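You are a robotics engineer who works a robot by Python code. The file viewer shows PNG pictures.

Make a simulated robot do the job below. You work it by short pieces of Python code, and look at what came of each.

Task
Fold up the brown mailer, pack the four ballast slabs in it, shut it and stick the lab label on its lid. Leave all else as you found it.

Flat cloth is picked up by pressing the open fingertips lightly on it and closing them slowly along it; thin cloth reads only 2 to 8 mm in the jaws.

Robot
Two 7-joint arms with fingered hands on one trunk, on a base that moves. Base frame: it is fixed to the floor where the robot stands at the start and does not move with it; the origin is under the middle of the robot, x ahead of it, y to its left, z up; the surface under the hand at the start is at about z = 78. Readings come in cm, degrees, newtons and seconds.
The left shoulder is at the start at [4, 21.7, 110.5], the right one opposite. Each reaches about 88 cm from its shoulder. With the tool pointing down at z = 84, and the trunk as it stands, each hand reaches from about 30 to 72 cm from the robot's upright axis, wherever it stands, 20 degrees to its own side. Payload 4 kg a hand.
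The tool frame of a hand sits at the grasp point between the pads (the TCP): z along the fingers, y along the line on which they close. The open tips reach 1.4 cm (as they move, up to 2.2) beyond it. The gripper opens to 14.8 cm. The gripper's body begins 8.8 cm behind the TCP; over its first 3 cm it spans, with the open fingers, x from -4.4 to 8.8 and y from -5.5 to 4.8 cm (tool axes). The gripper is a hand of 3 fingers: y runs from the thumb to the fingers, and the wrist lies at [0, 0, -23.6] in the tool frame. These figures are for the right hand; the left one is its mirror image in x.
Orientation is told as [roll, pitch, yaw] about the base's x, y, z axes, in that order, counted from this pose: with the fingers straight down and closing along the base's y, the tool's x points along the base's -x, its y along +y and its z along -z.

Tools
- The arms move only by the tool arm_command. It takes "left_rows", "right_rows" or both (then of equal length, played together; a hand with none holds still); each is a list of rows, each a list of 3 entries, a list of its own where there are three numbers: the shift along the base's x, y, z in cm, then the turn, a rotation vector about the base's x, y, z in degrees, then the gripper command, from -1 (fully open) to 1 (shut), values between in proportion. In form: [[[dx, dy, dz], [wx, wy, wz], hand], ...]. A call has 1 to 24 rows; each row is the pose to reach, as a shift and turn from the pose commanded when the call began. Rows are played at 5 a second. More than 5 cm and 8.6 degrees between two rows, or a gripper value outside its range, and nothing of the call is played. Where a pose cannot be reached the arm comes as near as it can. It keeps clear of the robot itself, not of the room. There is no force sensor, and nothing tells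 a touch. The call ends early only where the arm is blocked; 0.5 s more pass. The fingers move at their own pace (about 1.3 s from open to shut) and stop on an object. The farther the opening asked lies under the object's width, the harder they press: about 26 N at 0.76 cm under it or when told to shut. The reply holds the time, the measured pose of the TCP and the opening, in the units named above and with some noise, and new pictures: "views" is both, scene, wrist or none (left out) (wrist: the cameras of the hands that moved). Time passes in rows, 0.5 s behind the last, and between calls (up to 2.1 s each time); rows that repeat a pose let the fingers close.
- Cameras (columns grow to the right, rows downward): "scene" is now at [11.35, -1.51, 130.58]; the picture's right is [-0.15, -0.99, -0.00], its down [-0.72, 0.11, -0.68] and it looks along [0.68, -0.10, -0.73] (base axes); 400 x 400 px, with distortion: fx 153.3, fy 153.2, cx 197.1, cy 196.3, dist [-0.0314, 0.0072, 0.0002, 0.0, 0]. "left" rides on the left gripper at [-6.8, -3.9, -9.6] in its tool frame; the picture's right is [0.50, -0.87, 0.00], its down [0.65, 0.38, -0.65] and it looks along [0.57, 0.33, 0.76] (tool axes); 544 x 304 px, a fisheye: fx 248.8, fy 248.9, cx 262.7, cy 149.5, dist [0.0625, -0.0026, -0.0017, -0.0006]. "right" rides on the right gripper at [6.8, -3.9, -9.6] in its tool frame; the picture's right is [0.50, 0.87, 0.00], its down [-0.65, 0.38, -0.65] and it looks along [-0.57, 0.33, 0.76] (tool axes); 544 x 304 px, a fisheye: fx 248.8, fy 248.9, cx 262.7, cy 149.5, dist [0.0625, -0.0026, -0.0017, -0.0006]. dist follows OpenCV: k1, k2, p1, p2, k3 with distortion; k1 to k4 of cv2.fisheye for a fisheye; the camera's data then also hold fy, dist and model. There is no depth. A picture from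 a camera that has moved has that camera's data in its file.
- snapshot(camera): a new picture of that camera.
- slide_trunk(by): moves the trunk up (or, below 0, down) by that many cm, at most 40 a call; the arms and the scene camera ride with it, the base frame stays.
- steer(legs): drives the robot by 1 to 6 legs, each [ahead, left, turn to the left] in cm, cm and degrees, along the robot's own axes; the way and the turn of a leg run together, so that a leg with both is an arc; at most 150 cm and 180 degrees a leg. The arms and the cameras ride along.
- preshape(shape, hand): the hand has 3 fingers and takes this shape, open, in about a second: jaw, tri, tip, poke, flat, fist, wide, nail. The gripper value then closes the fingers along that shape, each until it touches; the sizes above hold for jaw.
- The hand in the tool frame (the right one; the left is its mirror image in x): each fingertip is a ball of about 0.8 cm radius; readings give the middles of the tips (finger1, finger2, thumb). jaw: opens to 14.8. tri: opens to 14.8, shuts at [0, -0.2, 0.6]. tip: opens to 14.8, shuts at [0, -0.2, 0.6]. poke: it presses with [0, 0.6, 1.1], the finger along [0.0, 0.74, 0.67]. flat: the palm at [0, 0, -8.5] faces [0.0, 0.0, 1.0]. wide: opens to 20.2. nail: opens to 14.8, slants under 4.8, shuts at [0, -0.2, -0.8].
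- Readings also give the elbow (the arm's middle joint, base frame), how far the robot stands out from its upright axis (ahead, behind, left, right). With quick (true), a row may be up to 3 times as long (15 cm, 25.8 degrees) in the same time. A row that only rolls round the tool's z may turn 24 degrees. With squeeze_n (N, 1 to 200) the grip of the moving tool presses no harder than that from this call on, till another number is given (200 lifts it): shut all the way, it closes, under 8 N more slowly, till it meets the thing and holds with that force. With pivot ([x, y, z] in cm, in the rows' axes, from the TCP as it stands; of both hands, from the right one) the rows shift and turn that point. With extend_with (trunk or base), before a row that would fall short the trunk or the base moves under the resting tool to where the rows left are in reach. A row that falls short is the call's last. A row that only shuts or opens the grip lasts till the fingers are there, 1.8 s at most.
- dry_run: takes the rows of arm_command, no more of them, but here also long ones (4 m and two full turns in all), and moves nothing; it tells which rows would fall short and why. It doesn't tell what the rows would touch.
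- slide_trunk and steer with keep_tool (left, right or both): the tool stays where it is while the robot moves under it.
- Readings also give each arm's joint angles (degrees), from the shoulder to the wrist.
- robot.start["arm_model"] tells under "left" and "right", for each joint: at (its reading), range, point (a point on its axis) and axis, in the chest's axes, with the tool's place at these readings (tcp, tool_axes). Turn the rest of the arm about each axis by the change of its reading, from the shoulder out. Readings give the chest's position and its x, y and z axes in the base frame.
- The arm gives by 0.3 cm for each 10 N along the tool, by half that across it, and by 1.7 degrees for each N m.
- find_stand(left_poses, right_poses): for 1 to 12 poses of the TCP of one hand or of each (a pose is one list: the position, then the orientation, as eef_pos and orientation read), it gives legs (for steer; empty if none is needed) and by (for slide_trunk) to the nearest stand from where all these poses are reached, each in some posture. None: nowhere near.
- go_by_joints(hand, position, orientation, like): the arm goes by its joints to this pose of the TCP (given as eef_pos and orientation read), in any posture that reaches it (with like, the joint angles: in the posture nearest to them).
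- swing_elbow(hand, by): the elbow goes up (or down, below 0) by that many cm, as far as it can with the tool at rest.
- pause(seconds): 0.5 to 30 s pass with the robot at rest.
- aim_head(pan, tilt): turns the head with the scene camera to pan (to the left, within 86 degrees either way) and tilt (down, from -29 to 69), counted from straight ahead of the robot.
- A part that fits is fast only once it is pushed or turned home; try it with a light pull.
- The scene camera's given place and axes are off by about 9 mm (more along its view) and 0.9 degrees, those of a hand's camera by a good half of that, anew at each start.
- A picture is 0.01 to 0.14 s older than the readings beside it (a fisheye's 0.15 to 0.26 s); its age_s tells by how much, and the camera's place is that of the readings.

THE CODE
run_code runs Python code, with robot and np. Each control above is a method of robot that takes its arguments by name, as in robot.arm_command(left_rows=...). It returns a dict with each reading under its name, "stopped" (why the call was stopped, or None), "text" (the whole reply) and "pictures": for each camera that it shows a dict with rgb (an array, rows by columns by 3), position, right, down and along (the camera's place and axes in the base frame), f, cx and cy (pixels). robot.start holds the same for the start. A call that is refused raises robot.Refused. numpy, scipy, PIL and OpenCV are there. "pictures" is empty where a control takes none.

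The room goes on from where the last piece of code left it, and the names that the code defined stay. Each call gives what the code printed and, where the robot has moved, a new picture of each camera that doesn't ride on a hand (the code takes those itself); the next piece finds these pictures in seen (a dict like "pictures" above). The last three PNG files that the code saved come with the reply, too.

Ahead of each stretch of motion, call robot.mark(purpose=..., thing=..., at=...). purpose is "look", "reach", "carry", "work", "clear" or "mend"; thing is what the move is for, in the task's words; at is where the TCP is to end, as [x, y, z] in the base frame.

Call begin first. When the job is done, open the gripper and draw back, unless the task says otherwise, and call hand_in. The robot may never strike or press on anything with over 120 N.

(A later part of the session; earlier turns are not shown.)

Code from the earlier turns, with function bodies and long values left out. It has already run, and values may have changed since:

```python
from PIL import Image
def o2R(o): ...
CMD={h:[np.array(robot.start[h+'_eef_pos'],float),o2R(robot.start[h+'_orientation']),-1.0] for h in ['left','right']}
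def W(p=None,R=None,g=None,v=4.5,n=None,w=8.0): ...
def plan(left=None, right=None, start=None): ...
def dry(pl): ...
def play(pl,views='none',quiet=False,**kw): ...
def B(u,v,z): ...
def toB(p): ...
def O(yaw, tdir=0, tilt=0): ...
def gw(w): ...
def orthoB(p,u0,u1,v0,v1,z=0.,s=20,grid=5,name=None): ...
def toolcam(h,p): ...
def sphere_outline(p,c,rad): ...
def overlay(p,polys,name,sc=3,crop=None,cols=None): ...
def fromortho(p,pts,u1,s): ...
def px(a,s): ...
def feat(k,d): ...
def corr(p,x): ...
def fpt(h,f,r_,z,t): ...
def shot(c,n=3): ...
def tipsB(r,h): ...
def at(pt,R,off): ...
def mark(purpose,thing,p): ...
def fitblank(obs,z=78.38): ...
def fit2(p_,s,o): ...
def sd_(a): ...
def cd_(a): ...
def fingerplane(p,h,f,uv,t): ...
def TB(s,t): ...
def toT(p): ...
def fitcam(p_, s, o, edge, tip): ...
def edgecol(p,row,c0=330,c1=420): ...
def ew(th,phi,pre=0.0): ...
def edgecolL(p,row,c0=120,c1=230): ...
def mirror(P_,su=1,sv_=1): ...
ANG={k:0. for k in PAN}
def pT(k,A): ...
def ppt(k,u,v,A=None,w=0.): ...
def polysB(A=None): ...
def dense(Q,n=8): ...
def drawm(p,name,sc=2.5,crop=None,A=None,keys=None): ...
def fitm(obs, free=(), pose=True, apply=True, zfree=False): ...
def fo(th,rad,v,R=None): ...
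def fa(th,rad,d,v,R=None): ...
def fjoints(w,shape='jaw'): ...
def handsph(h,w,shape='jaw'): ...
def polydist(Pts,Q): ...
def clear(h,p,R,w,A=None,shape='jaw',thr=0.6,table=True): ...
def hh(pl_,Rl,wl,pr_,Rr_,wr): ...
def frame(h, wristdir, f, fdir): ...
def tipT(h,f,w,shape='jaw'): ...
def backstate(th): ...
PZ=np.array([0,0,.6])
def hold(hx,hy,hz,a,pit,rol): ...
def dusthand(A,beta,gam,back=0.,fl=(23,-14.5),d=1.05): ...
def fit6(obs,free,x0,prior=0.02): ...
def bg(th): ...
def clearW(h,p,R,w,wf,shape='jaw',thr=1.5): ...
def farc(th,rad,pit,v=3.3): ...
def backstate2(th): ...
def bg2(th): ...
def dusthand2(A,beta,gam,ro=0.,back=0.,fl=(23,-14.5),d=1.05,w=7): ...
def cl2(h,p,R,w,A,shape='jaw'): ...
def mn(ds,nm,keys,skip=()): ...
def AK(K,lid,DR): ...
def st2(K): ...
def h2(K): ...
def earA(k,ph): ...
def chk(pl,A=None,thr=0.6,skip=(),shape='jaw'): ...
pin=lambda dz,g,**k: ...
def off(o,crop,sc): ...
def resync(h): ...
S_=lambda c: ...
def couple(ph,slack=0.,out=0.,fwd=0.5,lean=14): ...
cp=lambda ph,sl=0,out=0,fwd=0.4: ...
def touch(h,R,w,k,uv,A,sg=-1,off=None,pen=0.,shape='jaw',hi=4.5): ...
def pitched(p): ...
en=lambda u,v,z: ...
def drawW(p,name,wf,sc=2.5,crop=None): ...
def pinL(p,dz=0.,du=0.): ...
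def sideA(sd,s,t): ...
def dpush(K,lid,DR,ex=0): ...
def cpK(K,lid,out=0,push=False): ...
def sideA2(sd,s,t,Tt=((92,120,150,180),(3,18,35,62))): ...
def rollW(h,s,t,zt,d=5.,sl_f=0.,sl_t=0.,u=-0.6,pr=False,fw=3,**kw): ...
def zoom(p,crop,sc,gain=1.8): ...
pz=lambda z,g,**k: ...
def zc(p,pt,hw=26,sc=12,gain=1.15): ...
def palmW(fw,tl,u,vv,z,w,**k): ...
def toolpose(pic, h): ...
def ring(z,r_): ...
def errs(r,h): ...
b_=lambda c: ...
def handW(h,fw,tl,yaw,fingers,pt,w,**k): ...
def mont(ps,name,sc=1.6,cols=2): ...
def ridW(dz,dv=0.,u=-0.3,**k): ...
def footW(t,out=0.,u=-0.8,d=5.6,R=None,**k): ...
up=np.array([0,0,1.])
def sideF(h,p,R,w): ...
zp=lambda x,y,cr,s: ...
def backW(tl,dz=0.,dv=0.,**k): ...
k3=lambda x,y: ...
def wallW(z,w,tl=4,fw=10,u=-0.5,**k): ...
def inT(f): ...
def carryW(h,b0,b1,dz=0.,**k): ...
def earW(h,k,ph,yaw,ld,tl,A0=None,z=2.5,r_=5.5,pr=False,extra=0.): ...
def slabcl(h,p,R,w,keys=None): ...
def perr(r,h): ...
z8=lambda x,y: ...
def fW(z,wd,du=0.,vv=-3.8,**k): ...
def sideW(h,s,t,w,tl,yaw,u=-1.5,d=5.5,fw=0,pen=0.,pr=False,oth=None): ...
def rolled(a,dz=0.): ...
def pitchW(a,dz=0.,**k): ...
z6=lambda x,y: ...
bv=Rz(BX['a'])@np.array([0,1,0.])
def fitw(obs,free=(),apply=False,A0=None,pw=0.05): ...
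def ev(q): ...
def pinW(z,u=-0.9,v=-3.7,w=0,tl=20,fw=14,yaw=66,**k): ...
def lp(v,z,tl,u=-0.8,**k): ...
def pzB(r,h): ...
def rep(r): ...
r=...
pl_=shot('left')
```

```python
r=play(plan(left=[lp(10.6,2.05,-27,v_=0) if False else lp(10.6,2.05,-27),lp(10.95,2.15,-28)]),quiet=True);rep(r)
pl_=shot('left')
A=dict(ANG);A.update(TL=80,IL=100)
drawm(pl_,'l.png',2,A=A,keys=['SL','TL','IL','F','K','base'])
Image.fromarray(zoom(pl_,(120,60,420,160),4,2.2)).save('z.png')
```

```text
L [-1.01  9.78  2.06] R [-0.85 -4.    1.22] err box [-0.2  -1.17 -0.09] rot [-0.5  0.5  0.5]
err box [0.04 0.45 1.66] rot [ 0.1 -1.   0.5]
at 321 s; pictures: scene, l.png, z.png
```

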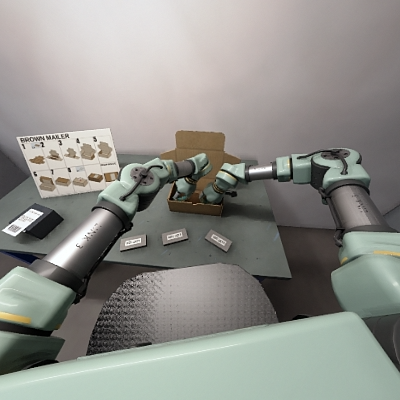

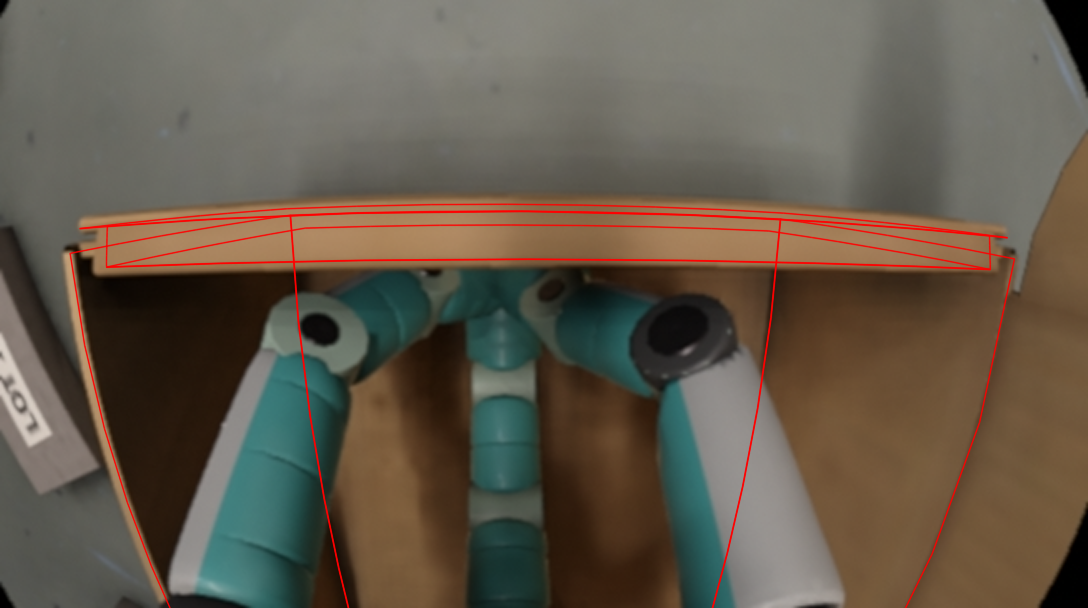

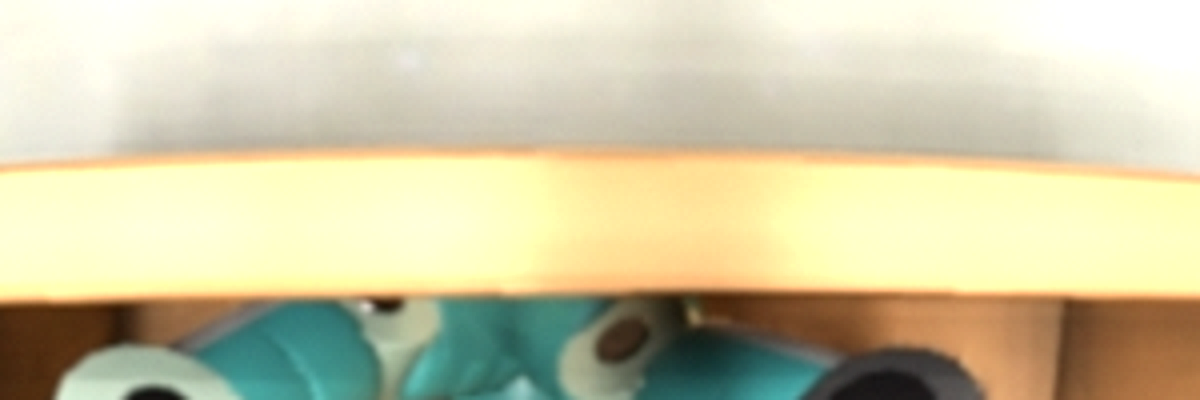

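```python
r=play(plan(left=[lp(11.4,2.2,-29),W(n=1)],right=[pinW(-0.55,v=-4.55),W(n=1)]),quiet=True);rep(r)
print(tipsB(r,'left'))
pl2=shot('left')
drawm(pl2,'l.png',2,A=A,keys=['SL','TL','IL','F','K','base'])
def ends(p): return np.hstack([zoom(p,(20,90,90,150),8,1.5),zoom(p,(460,90,530,150),8,1.5)])
Image.fromarray(np.vstack([ends(pl_),ends(pl2)])).save('z.png')
```

```text
L [-1.07 10.22  2.15] R [-0.83 -4.02  1.22] err box [-0.27 -1.17 -0.04] rot [-0.4  0.1  0.2]
err box [0.07 0.53 1.76] rot [ 0.1 -1.1  0.6]
[[-1.76 10.23  2.17]
 [-1.33  9.62  1.67]
 [-0.82 10.35  2.25]]
at 321 s; pictures: scene, l.png, z.png
```

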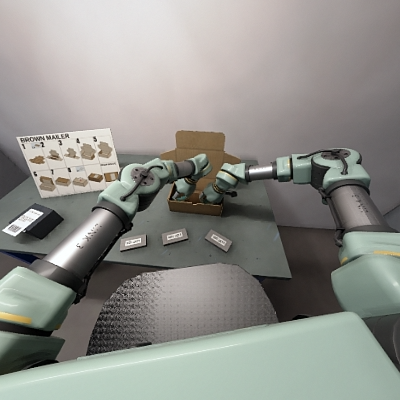

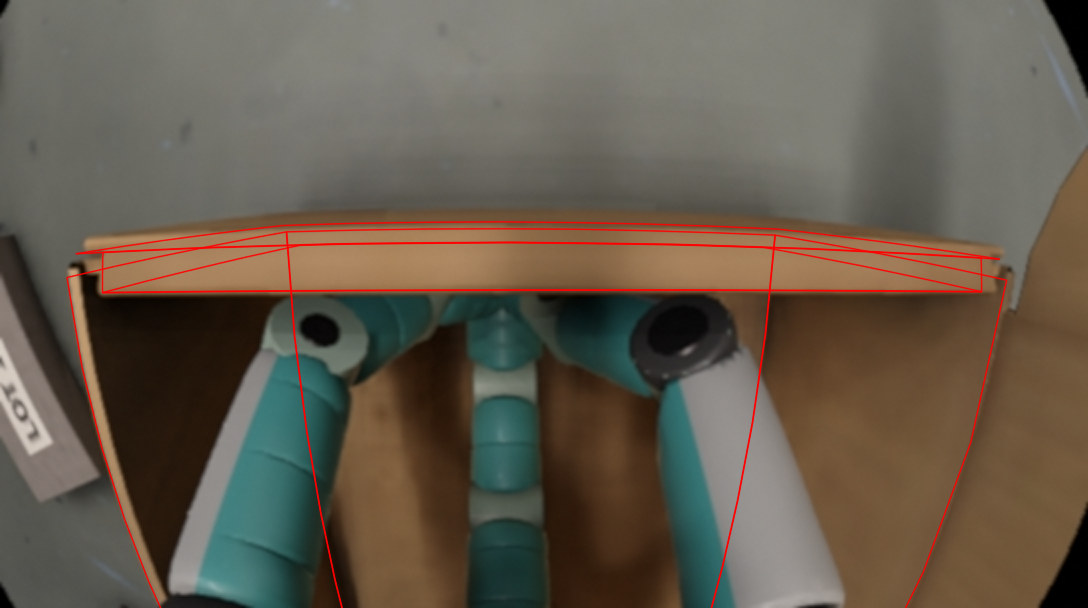

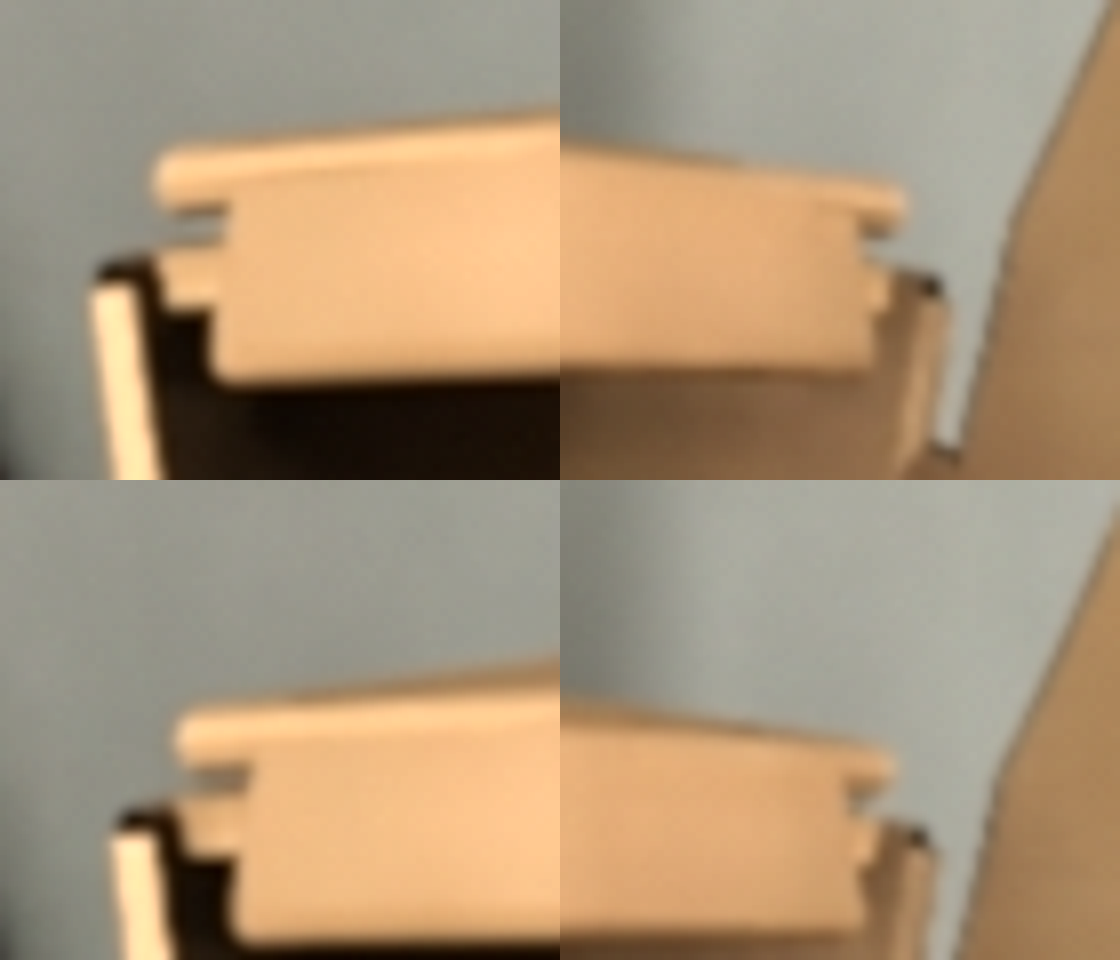

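```python
r=play(plan(left=[lp(11.1,1.45,-28),lp(10.7,1.3,-28),W(n=1)]),quiet=True);rep(r)
pl2=shot('left')
mark('clear','left inner side panel of the mailer',lp(8.0,2.6,-24)['p'])
r=play(plan(left=[lp(9.6,1.7,-27),lp(7.8,3.2,-24),W(n=1)],right=[pinW(0.0,v=-4.2),pinW(0.6,v=-3.9),W(n=1)]),quiet=True);rep(r)
pl3=shot('left',6)
drawm(pl3,'l.png',2,A=A,keys=['SL','TL','IL','F','K','base'])
Image.fromarray(zoom(pl3,(120,40,420,160),4,2.6)).save('z.png')
```

```text
L [-0.84 10.02  1.64] R [-0.74 -4.06  1.23] err box [-0.03 -0.68  0.34] rot [-0.   0.4  0.4]
err box [0.15 0.49 1.78] rot [-0.3 -1.1  0.4]
L [-0.71  7.56  3.2 ] R [-0.75 -3.9   1.29] err box [ 0.09 -0.24  0.  ] rot [-0.1  0.4  0.3]
err box [0.15 0.   0.69] rot [-0.1 -0.4  0. ]
at 324 s; pictures: scene, l.png, z.png
```

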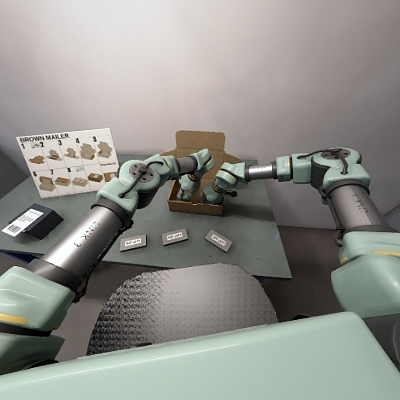

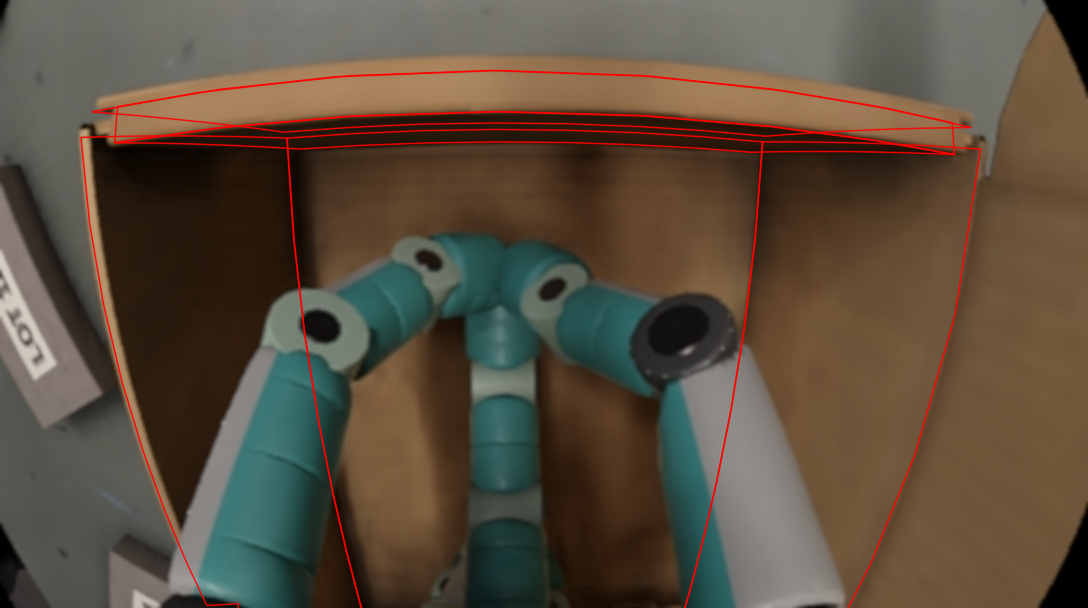

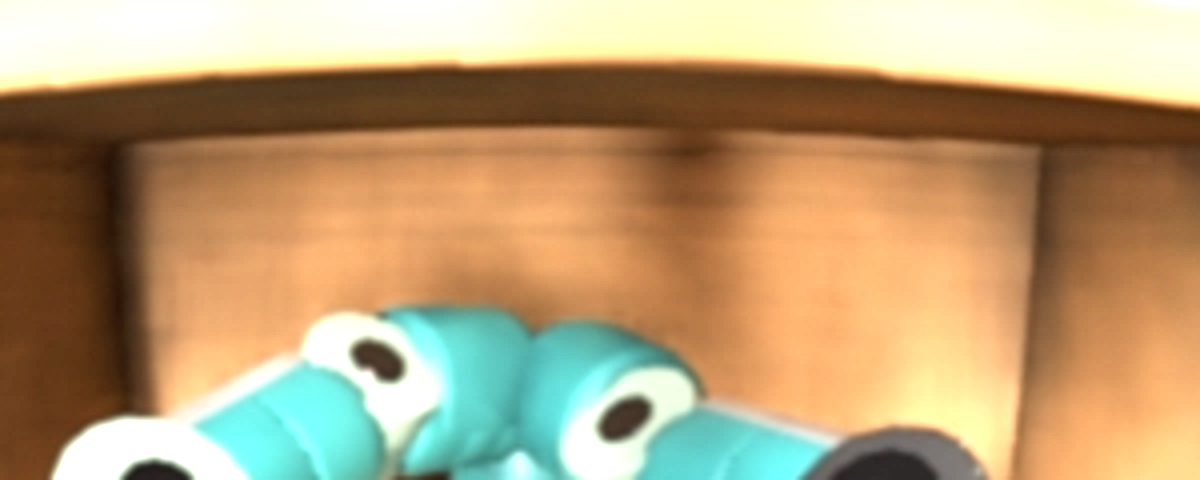

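```python
a=zoom(pl3,(30,40,200,110),6,1.6);b=zoom(pl3,(345,40,515,110),6,1.6)
Image.fromarray(np.vstack([a,b])).save('z.png')
ps=shot('scene',6);drawm(ps,'s.png',8,crop=(155,115,255,225),A=dict(ANG,TL=80,IL=100))
```

```text
at 324 s; pictures: z.png, s.png
```

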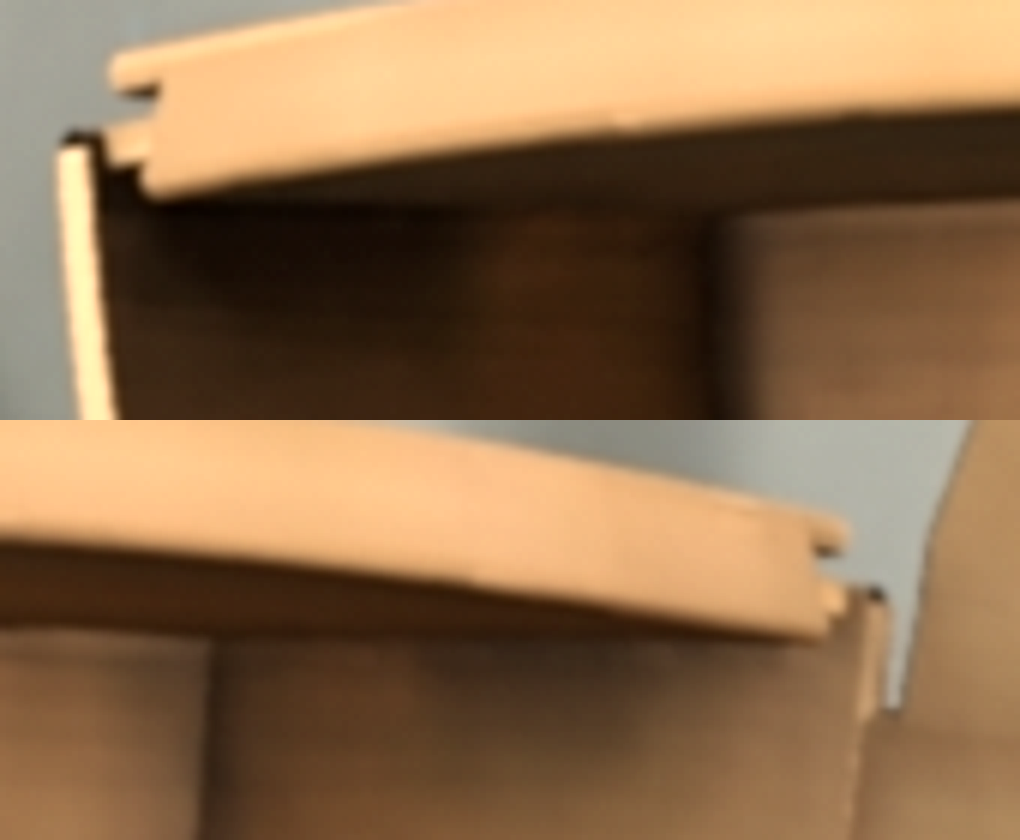

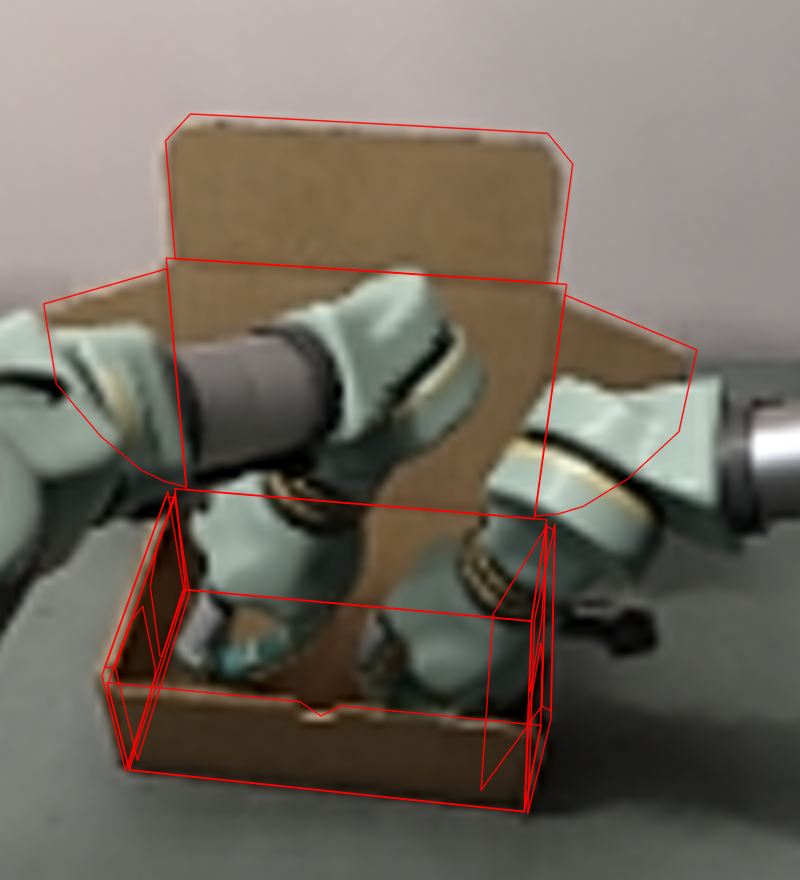

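```python
f6=lambda x,y,o:(o[0]+x/6,o[1]+y/6)
oL=[('IL',-7.2,20.7,-.125,f6(150,197,(30,40))),('IL',7.2,20.7,-.125,f6(825,218,(345,40))),('F',-15.97,11.55,0,f6(73,147,(30,40))),('K',16.1,11.55,0,f6(877,180,(345,40))),
    ('SL',-7.8,20.1,0,f6(111,75,(30,40))),('SL',7.8,20.1,0,f6(848,118,(345,40))),('IL',-7.13,28.9,-.125,f6(718,216,(30,40))),('IL',7.13,28.9,-.125,f6(208,220,(345,40)))]
oS=[('F',-7.7,-11.55,0,(155+530/8,115+812/8)),('F',-7.7,11.55,0,(155+122/8,115+768/8)),('F',-14.9,0,0,(155+320/8,115+720/8))]
A1=fitw([(pl3,oL),(ps,oS)],['F','K','SL','TL','IL'],A0=dict(ANG,TL=80,IL=100),apply=True)
print(np.round(ppt('IL',0,29.2,A1),2),np.round(ppt('IL',0,20.7,A1),2))
def rp(v,z,tl,u=-0.6,**k): return handW('right',4,tl,60,None,(u,-v,z),0,**k)
def pinL(z,u=-0.9,v=3.7,tl=19,fw=14,yaw=66,**k): return handW('left',fw,tl,yaw,None,(u,v,z),0,**k)
LWs=[handW('left',8,-2,62,None,(-0.8,5.6,3.4),0,v=2),pinL(2.2,v=3.9,v_=0) if False else pinL(2.2,v=3.9),pinL(1.2)]
RWs=[handW('right',9,0,63,None,(-0.7,-5.4,2.6),0),rp(7.2,2.0,-18),rp(8.0,1.7,-21)]
pl=plan(left=[W()]+LWs,right=[pinW(1.6,v=-3.9)]+RWs)
chk(pl,thr=1.0,skip=('base','table','FE','KE'))
d=dry(plan(left=LWs+[pinL(0)],right=RWs+[rp(10.5,2.0,-28)]))
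```

```text
pose [ 67.64 -59.18] -9.5 {'F': 86.7, 'K': 87.6, 'SL': 89.2, 'TL': 61.0, 'IL': 117.9} dz [-0.01  0.05] res [ 0.4 -2.1 -0.2 -0.5 -0.   0.2  0.  -0.2 -1.1  1.1  0.7  1.   0.9 -0.1 -1.9  0.1 -1.  -0.4  0.7  0.  -0.1 -0.9]
[ 0.   11.06  0.45] [ 0.   11.35  8.95]
0  right [-1.  -4.1  2.1] {'TR:body': 0.7, 'IR:body': 0.7} HH(-0.2, 'wrist', 'wrist')
1  HH(-0.5, 'wrist', 'wrist')
2  HH(-0.8, 'wrist', 'wrist')
3  HH(-0.8, 'wrist', 'wrist')
4  HH(-0.3, 'wrist', 'wrist')
5  HH(0.4, 'wrist', 'wrist')
6  right [-0.6 -7.   2.6] {'IR:f1tip': 0.7, 'IR:thtip': 0.8, 'IR:f1L1': 0.8, 'IR:thL1': 0.9} HH(1.3, 'wrist', 'wrist')
7  right [-0.6 -7.8  2.3] {'IR:f1tip': -0.1, 'IR:thtip': -0.1, 'IR:f1L1': 0.0, 'IR:thL1': 0.1, 'IR:f1L2': 0.5} HH(0.8, 'wrist', 'wrist')
8 rows; every row is in reach
left fingertips at the last pose, as now bent (base frame): [[66.8, -55.0, 77.8], [66.9, -56.0, 78.0], [67.7, -55.4, 78.1]]
right fingertips at the last pose, as now bent (base frame): [[64.8, -69.5, 80.2], [65.5, -68.9, 79.8], [65.7, -69.8, 80.2]]
at 324 s; pictures: scene
```

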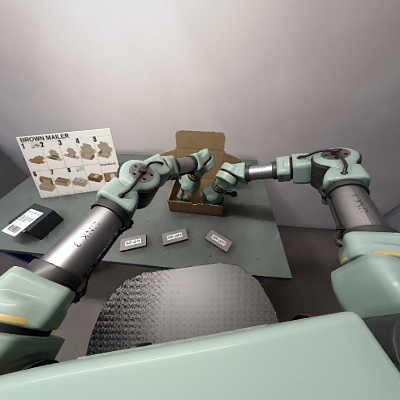

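```python
pr0=CMD['right'][0].copy()
mark('work','left inner side panel of the mailer',lp(10.3,1.9,-29)['p'])
r=play(plan(left=[lp(9.7,1.6,-27,u=-0.9),lp(10.6,1.7,-29,u=-0.9),lp(11.55,1.9,-30,u=-0.9)],right=[W(pr0-0.6*up-0.1*bv),W(pr0-1.1*up-0.4*bv),W(pr0-1.25*up-0.75*bv)]),quiet=True);rep(r)
pl2=shot('left')
drawm(pl2,'l.png',2,keys=['SL','TL','IL','F','K','base'])
Image.fromarray(np.vstack([ends(pl_),ends(pl2)])).save('z.png')
```

```text
L [-1.16 10.24  1.77] R [-0.83 -4.22  1.21] err box [-0.26 -1.31 -0.13] rot [-0.3  0.3  0.1]
err box [0.21 0.58 1.85] rot [-0.1 -1.2  0.4]
at 325 s; pictures: scene, l.png, z.png
```

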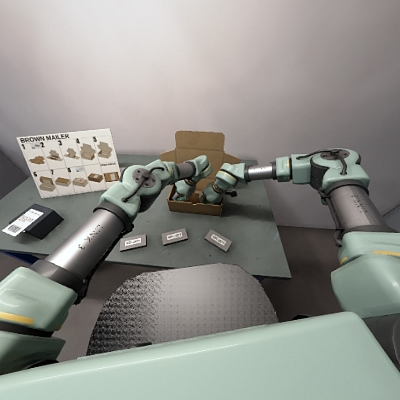

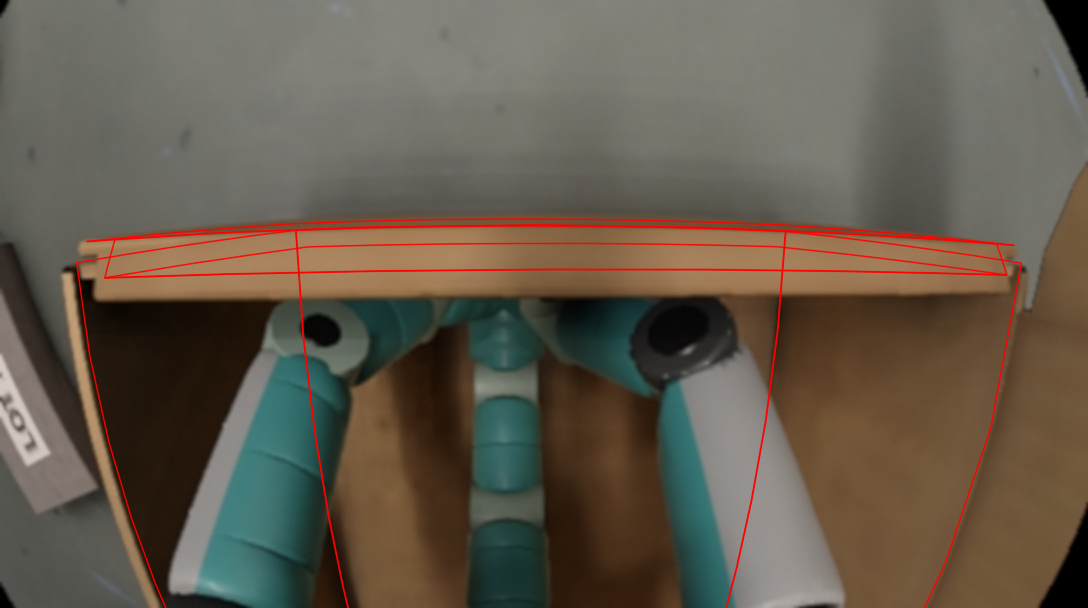

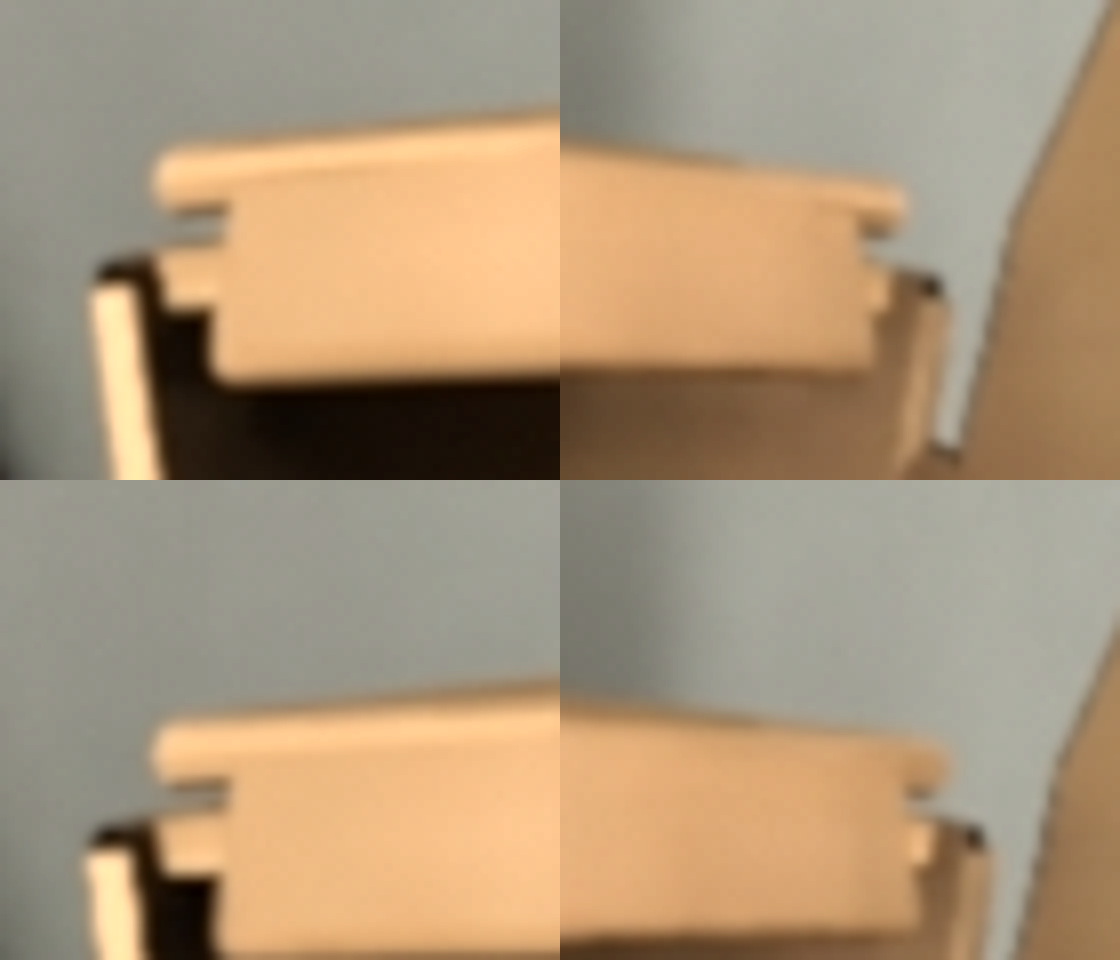

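```python
r=play(plan(left=[lp(11.1,1.25,-29,u=-0.9),W(n=1)]),quiet=True);rep(r)
mark('clear','left inner side panel of the mailer',lp(8.6,2.8,-18)['p'])
r=play(plan(left=[lp(9.7,1.7,-26,u=-0.9),lp(8.2,3.0,-18,u=-0.9),W(n=1)],right=[W(pr0-0.5*up-0.2*bv),W(pr0),W(n=1)]),quiet=True);rep(r)
pl3=shot('left',6)
drawm(pl3,'l.png',2,A=dict(ANG,TL=80,IL=100.8),keys=['SL','TL','IL','F','K','base'])
Image.fromarray(zoom(pl3,(120,40,420,160),4,2.6)).save('z.png')
```

```text
L [-1.17 10.3   1.59] R [-0.8  -4.21  1.19] err box [-0.26 -0.8   0.34] rot [0.1 0.4 0.7]
err box [0.25 0.6  1.84] rot [-0.4 -1.   0.3]
L [-0.92  8.12  2.94] R [-0.9  -4.14  1.11] err box [-0.02 -0.08 -0.06] rot [0.  0.3 0.1]
err box [ 0.13 -0.08  0.51] rot [-0.2 -0.4  0. ]
at 327 s; pictures: scene, l.png, z.png
```

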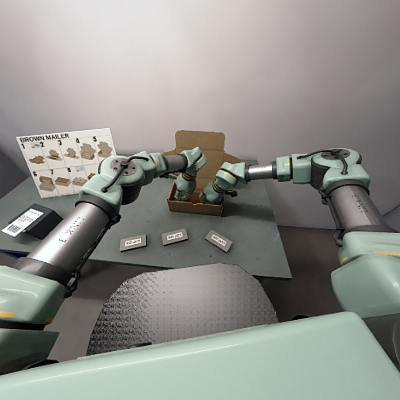

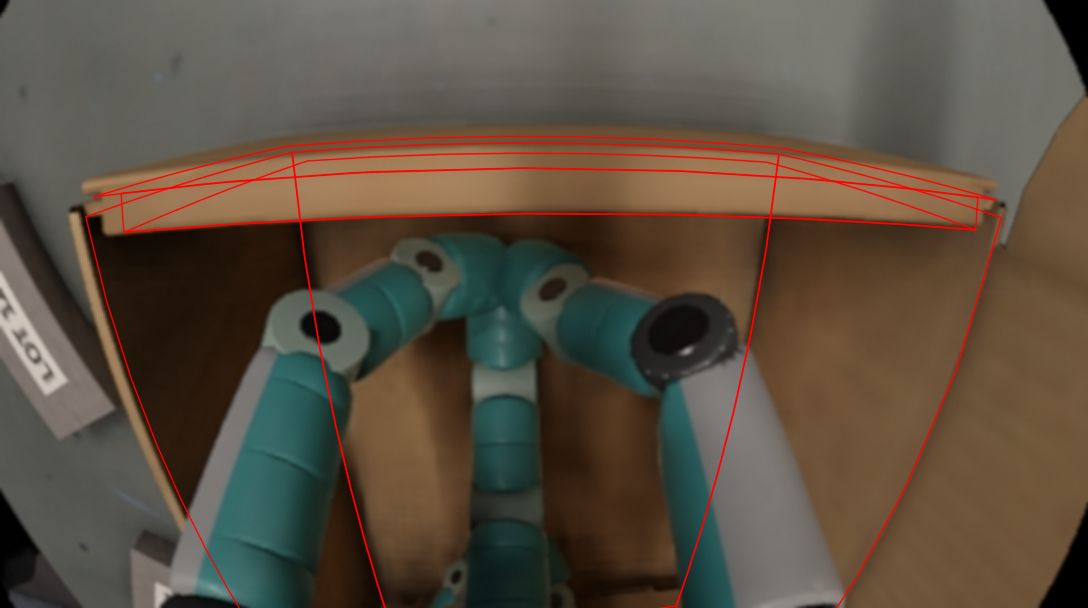

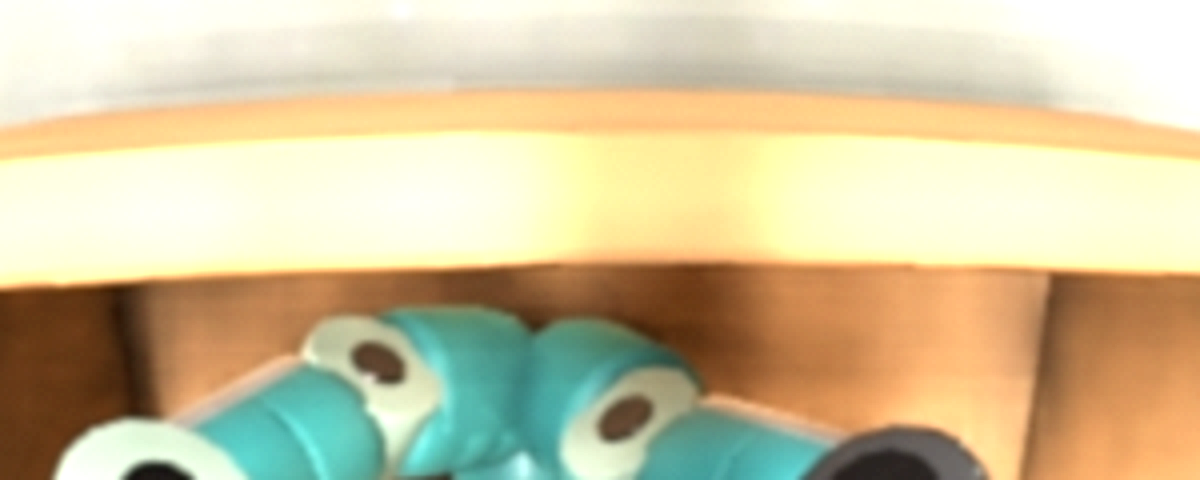

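```python
h2=lambda x,y:(x/2,y/2)
oL=[('IL',-7.2,20.7,-.125,h2(106,233)),('IL',7.2,20.7,-.125,h2(980,228)),('F',-15.97,11.55,0,h2(75,211)),('K',16.1,11.55,0,h2(1001,207)),('SL',-7.8,20.1,0,h2(84,189)),('SL',7.8,20.1,0,h2(995,186))]
ANG.update(TL=78,IL=102)
A1=fitw([(pl3,oL),(ps,oS)],['F','K'],apply=True)
LWs=[handW('left',7,-6,62,None,(-0.9,6.2,3.2),0,v=2),handW('left',11,8,64,None,(-0.9,4.8,2.8),0,v=2),pinL(2.1,v=3.8),pinL(1.0)]
RWs=[handW('right',12,14,65,None,(-0.9,-4.4,2.0),0),handW('right',9,3,63,None,(-0.7,-5.3,2.2),0),rp(6.6,2.0,-10),rp(7.6,1.7,-18)]
pl=plan(left=LWs,right=RWs)
chk(pl,thr=1.0,skip=('base','table','FE','KE'))
d=dry(plan(left=LWs+[pinL(0)],right=RWs+[rp(10.5,2.0,-28)]))
```

```text
pose [ 67.55 -58.98] -9.25 {'F': 87.1, 'K': 88.2} dz [0.11 0.07] res [ 2.2  0.1 -1.7 -0.9 -0.1 -0.5  0.  -0.1 -1.9  0.4  1.3  1.4 -1.3 -0.4  0.3  0.3 -0.5 -0.8]
1  HH(1.6, 'f2L2', 'f2L2')
2  HH(1.3, 'f2L2', 'f2L2')
3  HH(1.2, 'f2L2', 'f2L3')
4  HH(1.3, 'f2L2', 'f2L3')
5  HH(1.7, 'f2L2', 'f2L3')
6  right [-0.6 -7.4  2.3] {'IR:f1tip': 0.3, 'IR:thtip': 0.3, 'IR:f1L1': 0.3, 'IR:thL1': 0.4} HH(1.6, 'wrist', 'wrist')
9 rows; every row is in reach
left fingertips at the last pose, as now bent (base frame): [[66.7, -54.8, 77.8], [66.8, -55.8, 78.0], [67.6, -55.2, 78.1]]
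right fingertips at the last pose, as now bent (base frame): [[64.8, -69.3, 80.2], [65.5, -68.7, 79.8], [65.6, -69.5, 80.2]]
at 327 s; pictures: scene
```

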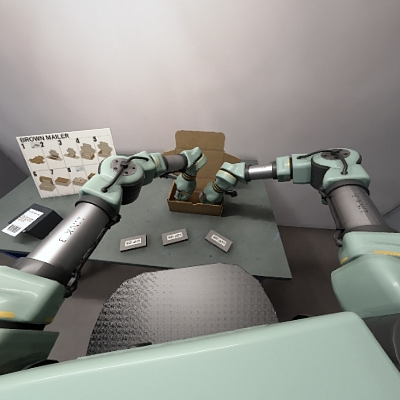

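```python
mark('mend','right inner side panel of the mailer',RWs[-1]['p'])
r=play(plan(left=LWs,right=RWs),quiet=True);rep(r)
pr_=shot('right',4)
drawm(pr_,'r.png',2,keys=['SR','TR','IR','F','K','base'])
Image.fromarray(zoom(pr_,(120,40,420,160),4,2.2)).save('z.png')
```

```text
L [-0.88  3.86  1.34] R [-0.57 -7.65  1.79] err box [0.02 0.16 0.34] rot [ 0.1 -0.  -0.2]
err box [ 0.03 -0.05  0.09] rot [-0.  -0.1  0.2]
at 330 s; pictures: scene, r.png, z.png
```

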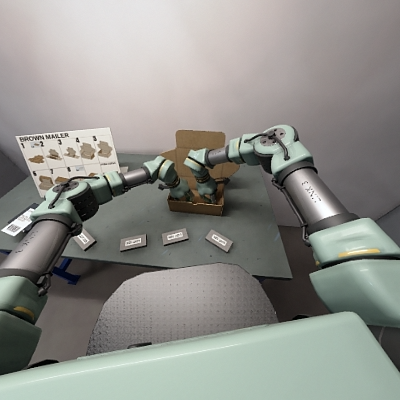

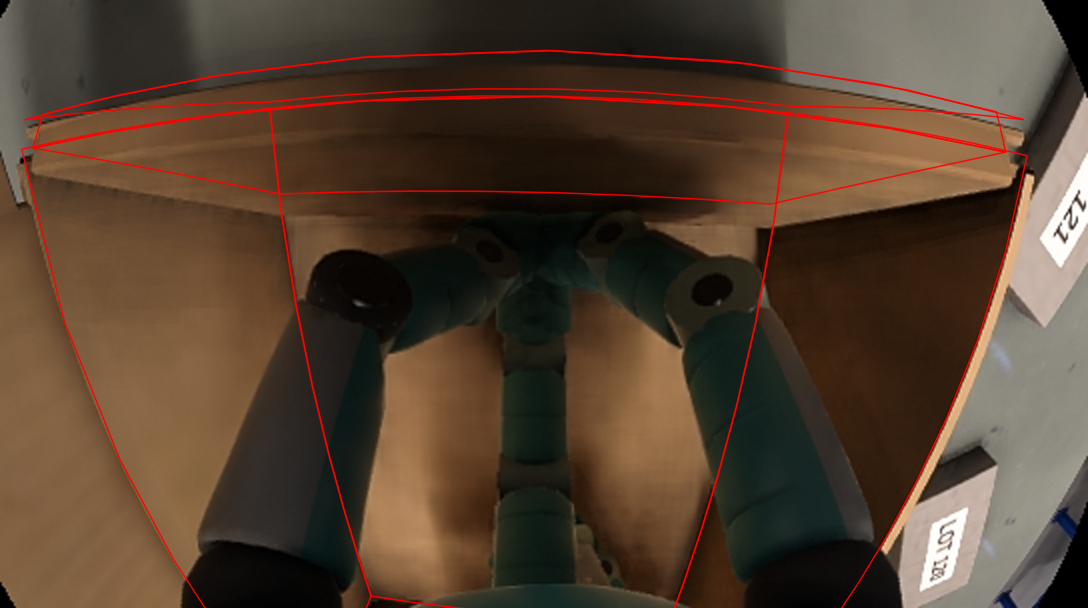

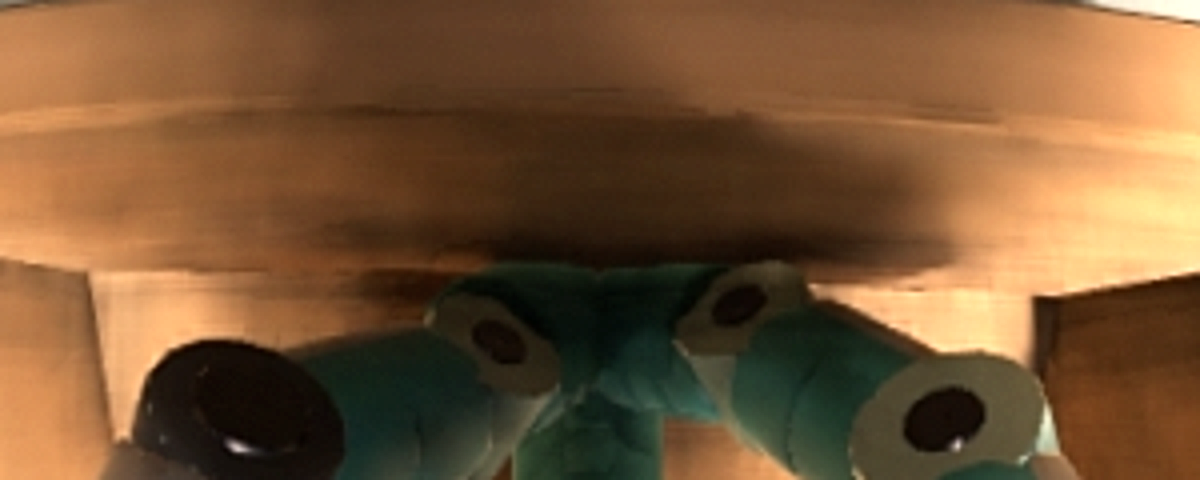

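```python
mark('mend','right inner side panel of the mailer',rp(9.9,1.8,-28)['p'])
r=play(plan(left=[pinL(0.5,v=3.85),pinL(0.0,v=4.0),pinL(-0.2,v=4.2)],right=[rp(8.5,1.55,-22),rp(9.4,1.6,-25),rp(10.2,1.75,-27)]),quiet=True);rep(r)
pr_=shot('right',4)
drawm(pr_,'r.png',2,A=dict(ANG,SR=89,TR=70,IR=110),keys=['SR','TR','IR','F','K','base'])
```

```text
L [-0.81  3.86  1.19] R [ -0.62 -10.03   2.09] err box [ 0.09 -0.33  1.39] rot [-1.  -0.2 -0.3]
err box [-0.02  0.17  0.34] rot [ 0.1 -0.1  0.2]
at 331 s; pictures: scene, r.png
```

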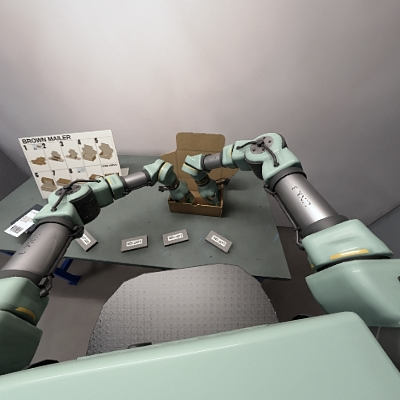

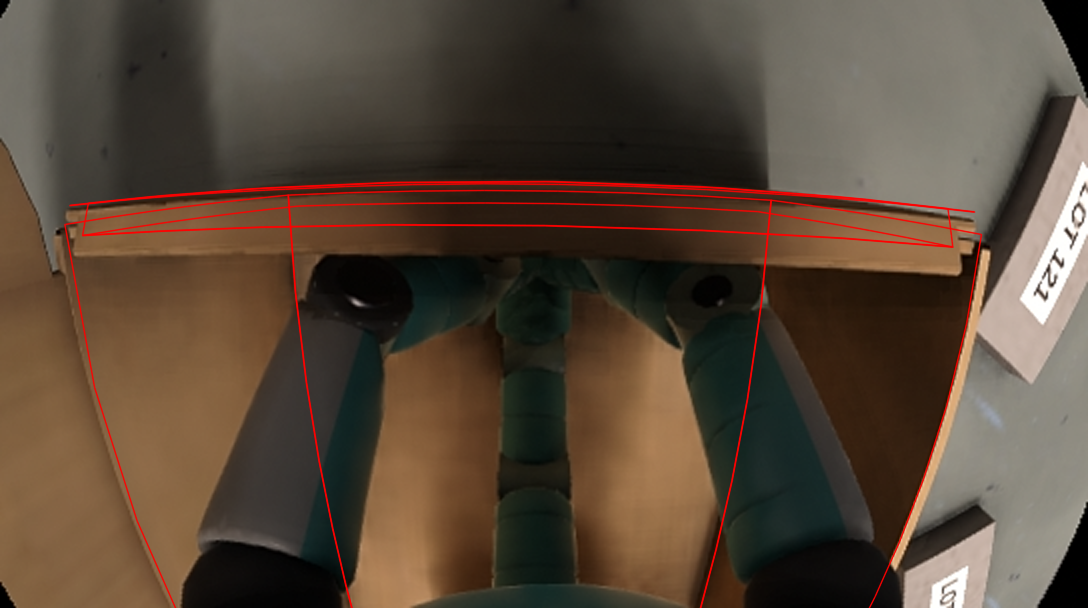

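```python
r=play(plan(right=[rp(10.75,1.9,-29),rp(10.75,1.1,-29)]),quiet=True);rep(r)
mark('clear','right inner side panel of the mailer',rp(7.6,3.6,-24)['p'])
r=play(plan(right=[rp(9.6,1.9,-27),rp(7.8,3.8,-22),W(n=1)],left=[pinL(0.3,v=4.0),pinL(0.9,v=3.9),W(n=1)]),quiet=True);rep(r)
pr_=shot('right',6)
drawm(pr_,'r.png',2,A=dict(ANG,SR=89,TR=70,IR=110),keys=['SR','TR','IR','F','K','base'])
Image.fromarray(zoom(pr_,(120,20,420,140),4,2.2)).save('z.png')
```

```text
L [-0.81  3.86  1.19] R [ -0.59 -10.16   1.64] err box [ 0.09 -0.33  1.39] rot [-1.  -0.2 -0.3]
err box [0.   0.59 0.54] rot [ 0.1 -0.3  0. ]
L [-0.78  3.85  1.22] R [-0.58 -7.97  3.88] err box [ 0.12 -0.04  0.32] rot [-0.5  0.2 -0.2]
err box [ 0.02 -0.17  0.09] rot [0.  0.1 0.2]
at 333 s; pictures: scene, r.png, z.png
```

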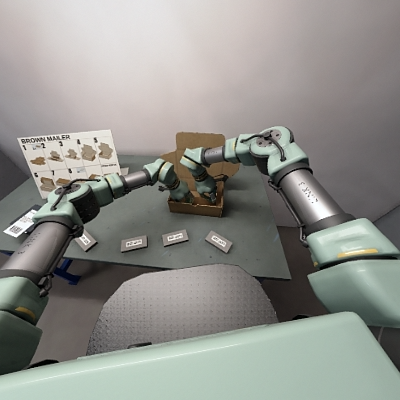

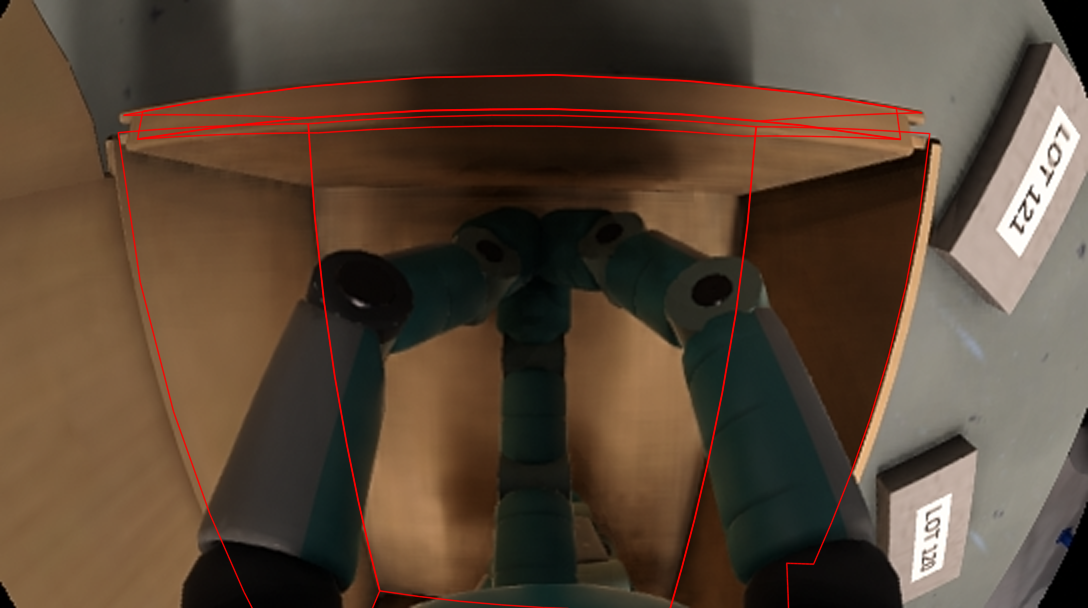

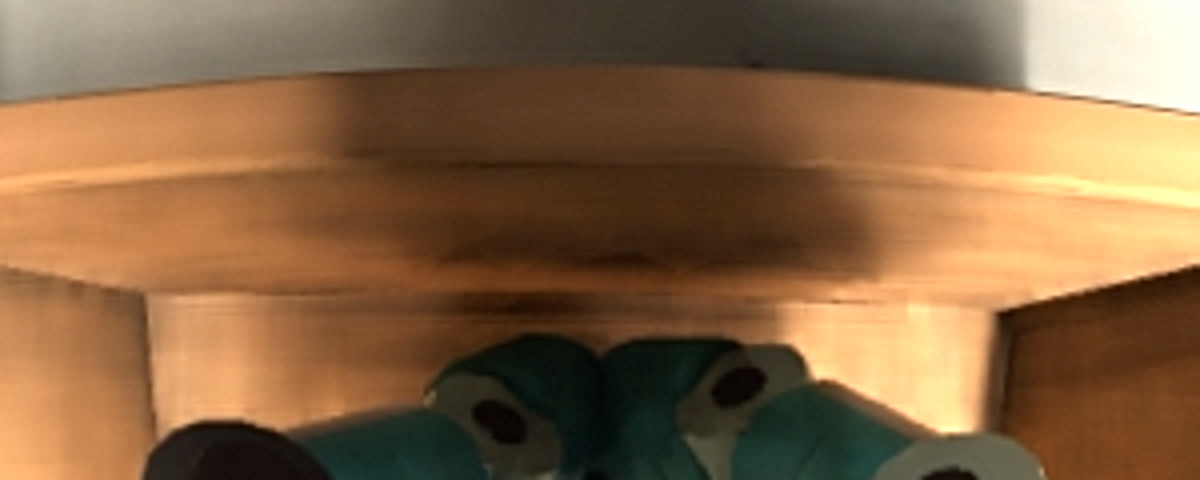

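```python
mark('mend','right inner side panel of the mailer',rp(10.1,2.0,-29)['p'])
r=play(plan(right=[rp(8.9,2.8,-26),rp(10.0,2.7,-29),rp(10.85,2.7,-30)],left=[pinL(0.4,v=3.9),pinL(0.0,v=4.1),pinL(-0.3,v=4.3)]),quiet=True);rep(r)
pa=shot('right')
r=play(plan(right=[rp(10.9,1.45,-30),W(n=2)]),quiet=True);rep(r);print(tipsB(r,'right'))
pb=shot('right')
mark('clear','right inner side panel of the mailer',rp(8.0,1.9,-27)['p'])
r=play(plan(right=[rp(10.2,1.55,-30),rp(9.4,1.65,-29),rp(7.6,1.9,-24),W(n=1)],left=[pinL(0.0,v=4.1),pinL(0.5,v=3.9),pinL(0.9,v=3.9),W(n=1)]),quiet=True);rep(r)
pr_=shot('right',6)
drawm(pr_,'r.png',2,A=dict(ANG,SR=89,TR=70,IR=110),keys=['SR','TR','IR','F','K','base'])
def endsR(p,y): return np.hstack([zoom(p,(20,y,90,y+50),8,1.8),zoom(p,(455,y+5,525,y+55),8,1.8)])
Image.fromarray(np.vstack([endsR(pa,90),endsR(pb,90)])).save('z.png')
```

```text
L [-0.78  3.88  1.19] R [ -0.71 -10.13   2.81] err box [ 0.12 -0.41  1.49] rot [-1.1 -0.3 -0.1]
err box [-0.11  0.72  0.11] rot [0.3 0.1 0.6]
L [-0.78  3.88  1.19] R [ -0.7  -10.19   1.91] err box [ 0.12 -0.41  1.49] rot [-1.1 -0.3 -0.2]
err box [-0.11  0.71  0.46] rot [0.1 0.  0.5]
[[ -1.34 -10.3    1.94]
 [ -0.68  -9.55   1.51]
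 [ -0.4  -10.31   2.07]]
L [-0.78  3.83  1.22] R [-0.54 -7.61  1.9 ] err box [ 0.12 -0.06  0.32] rot [-0.4  0.1  0.1]
err box [ 0.06 -0.01  0.  ] rot [-0.2  0.1  0.2]
at 337 s; pictures: scene, r.png, z.png
```

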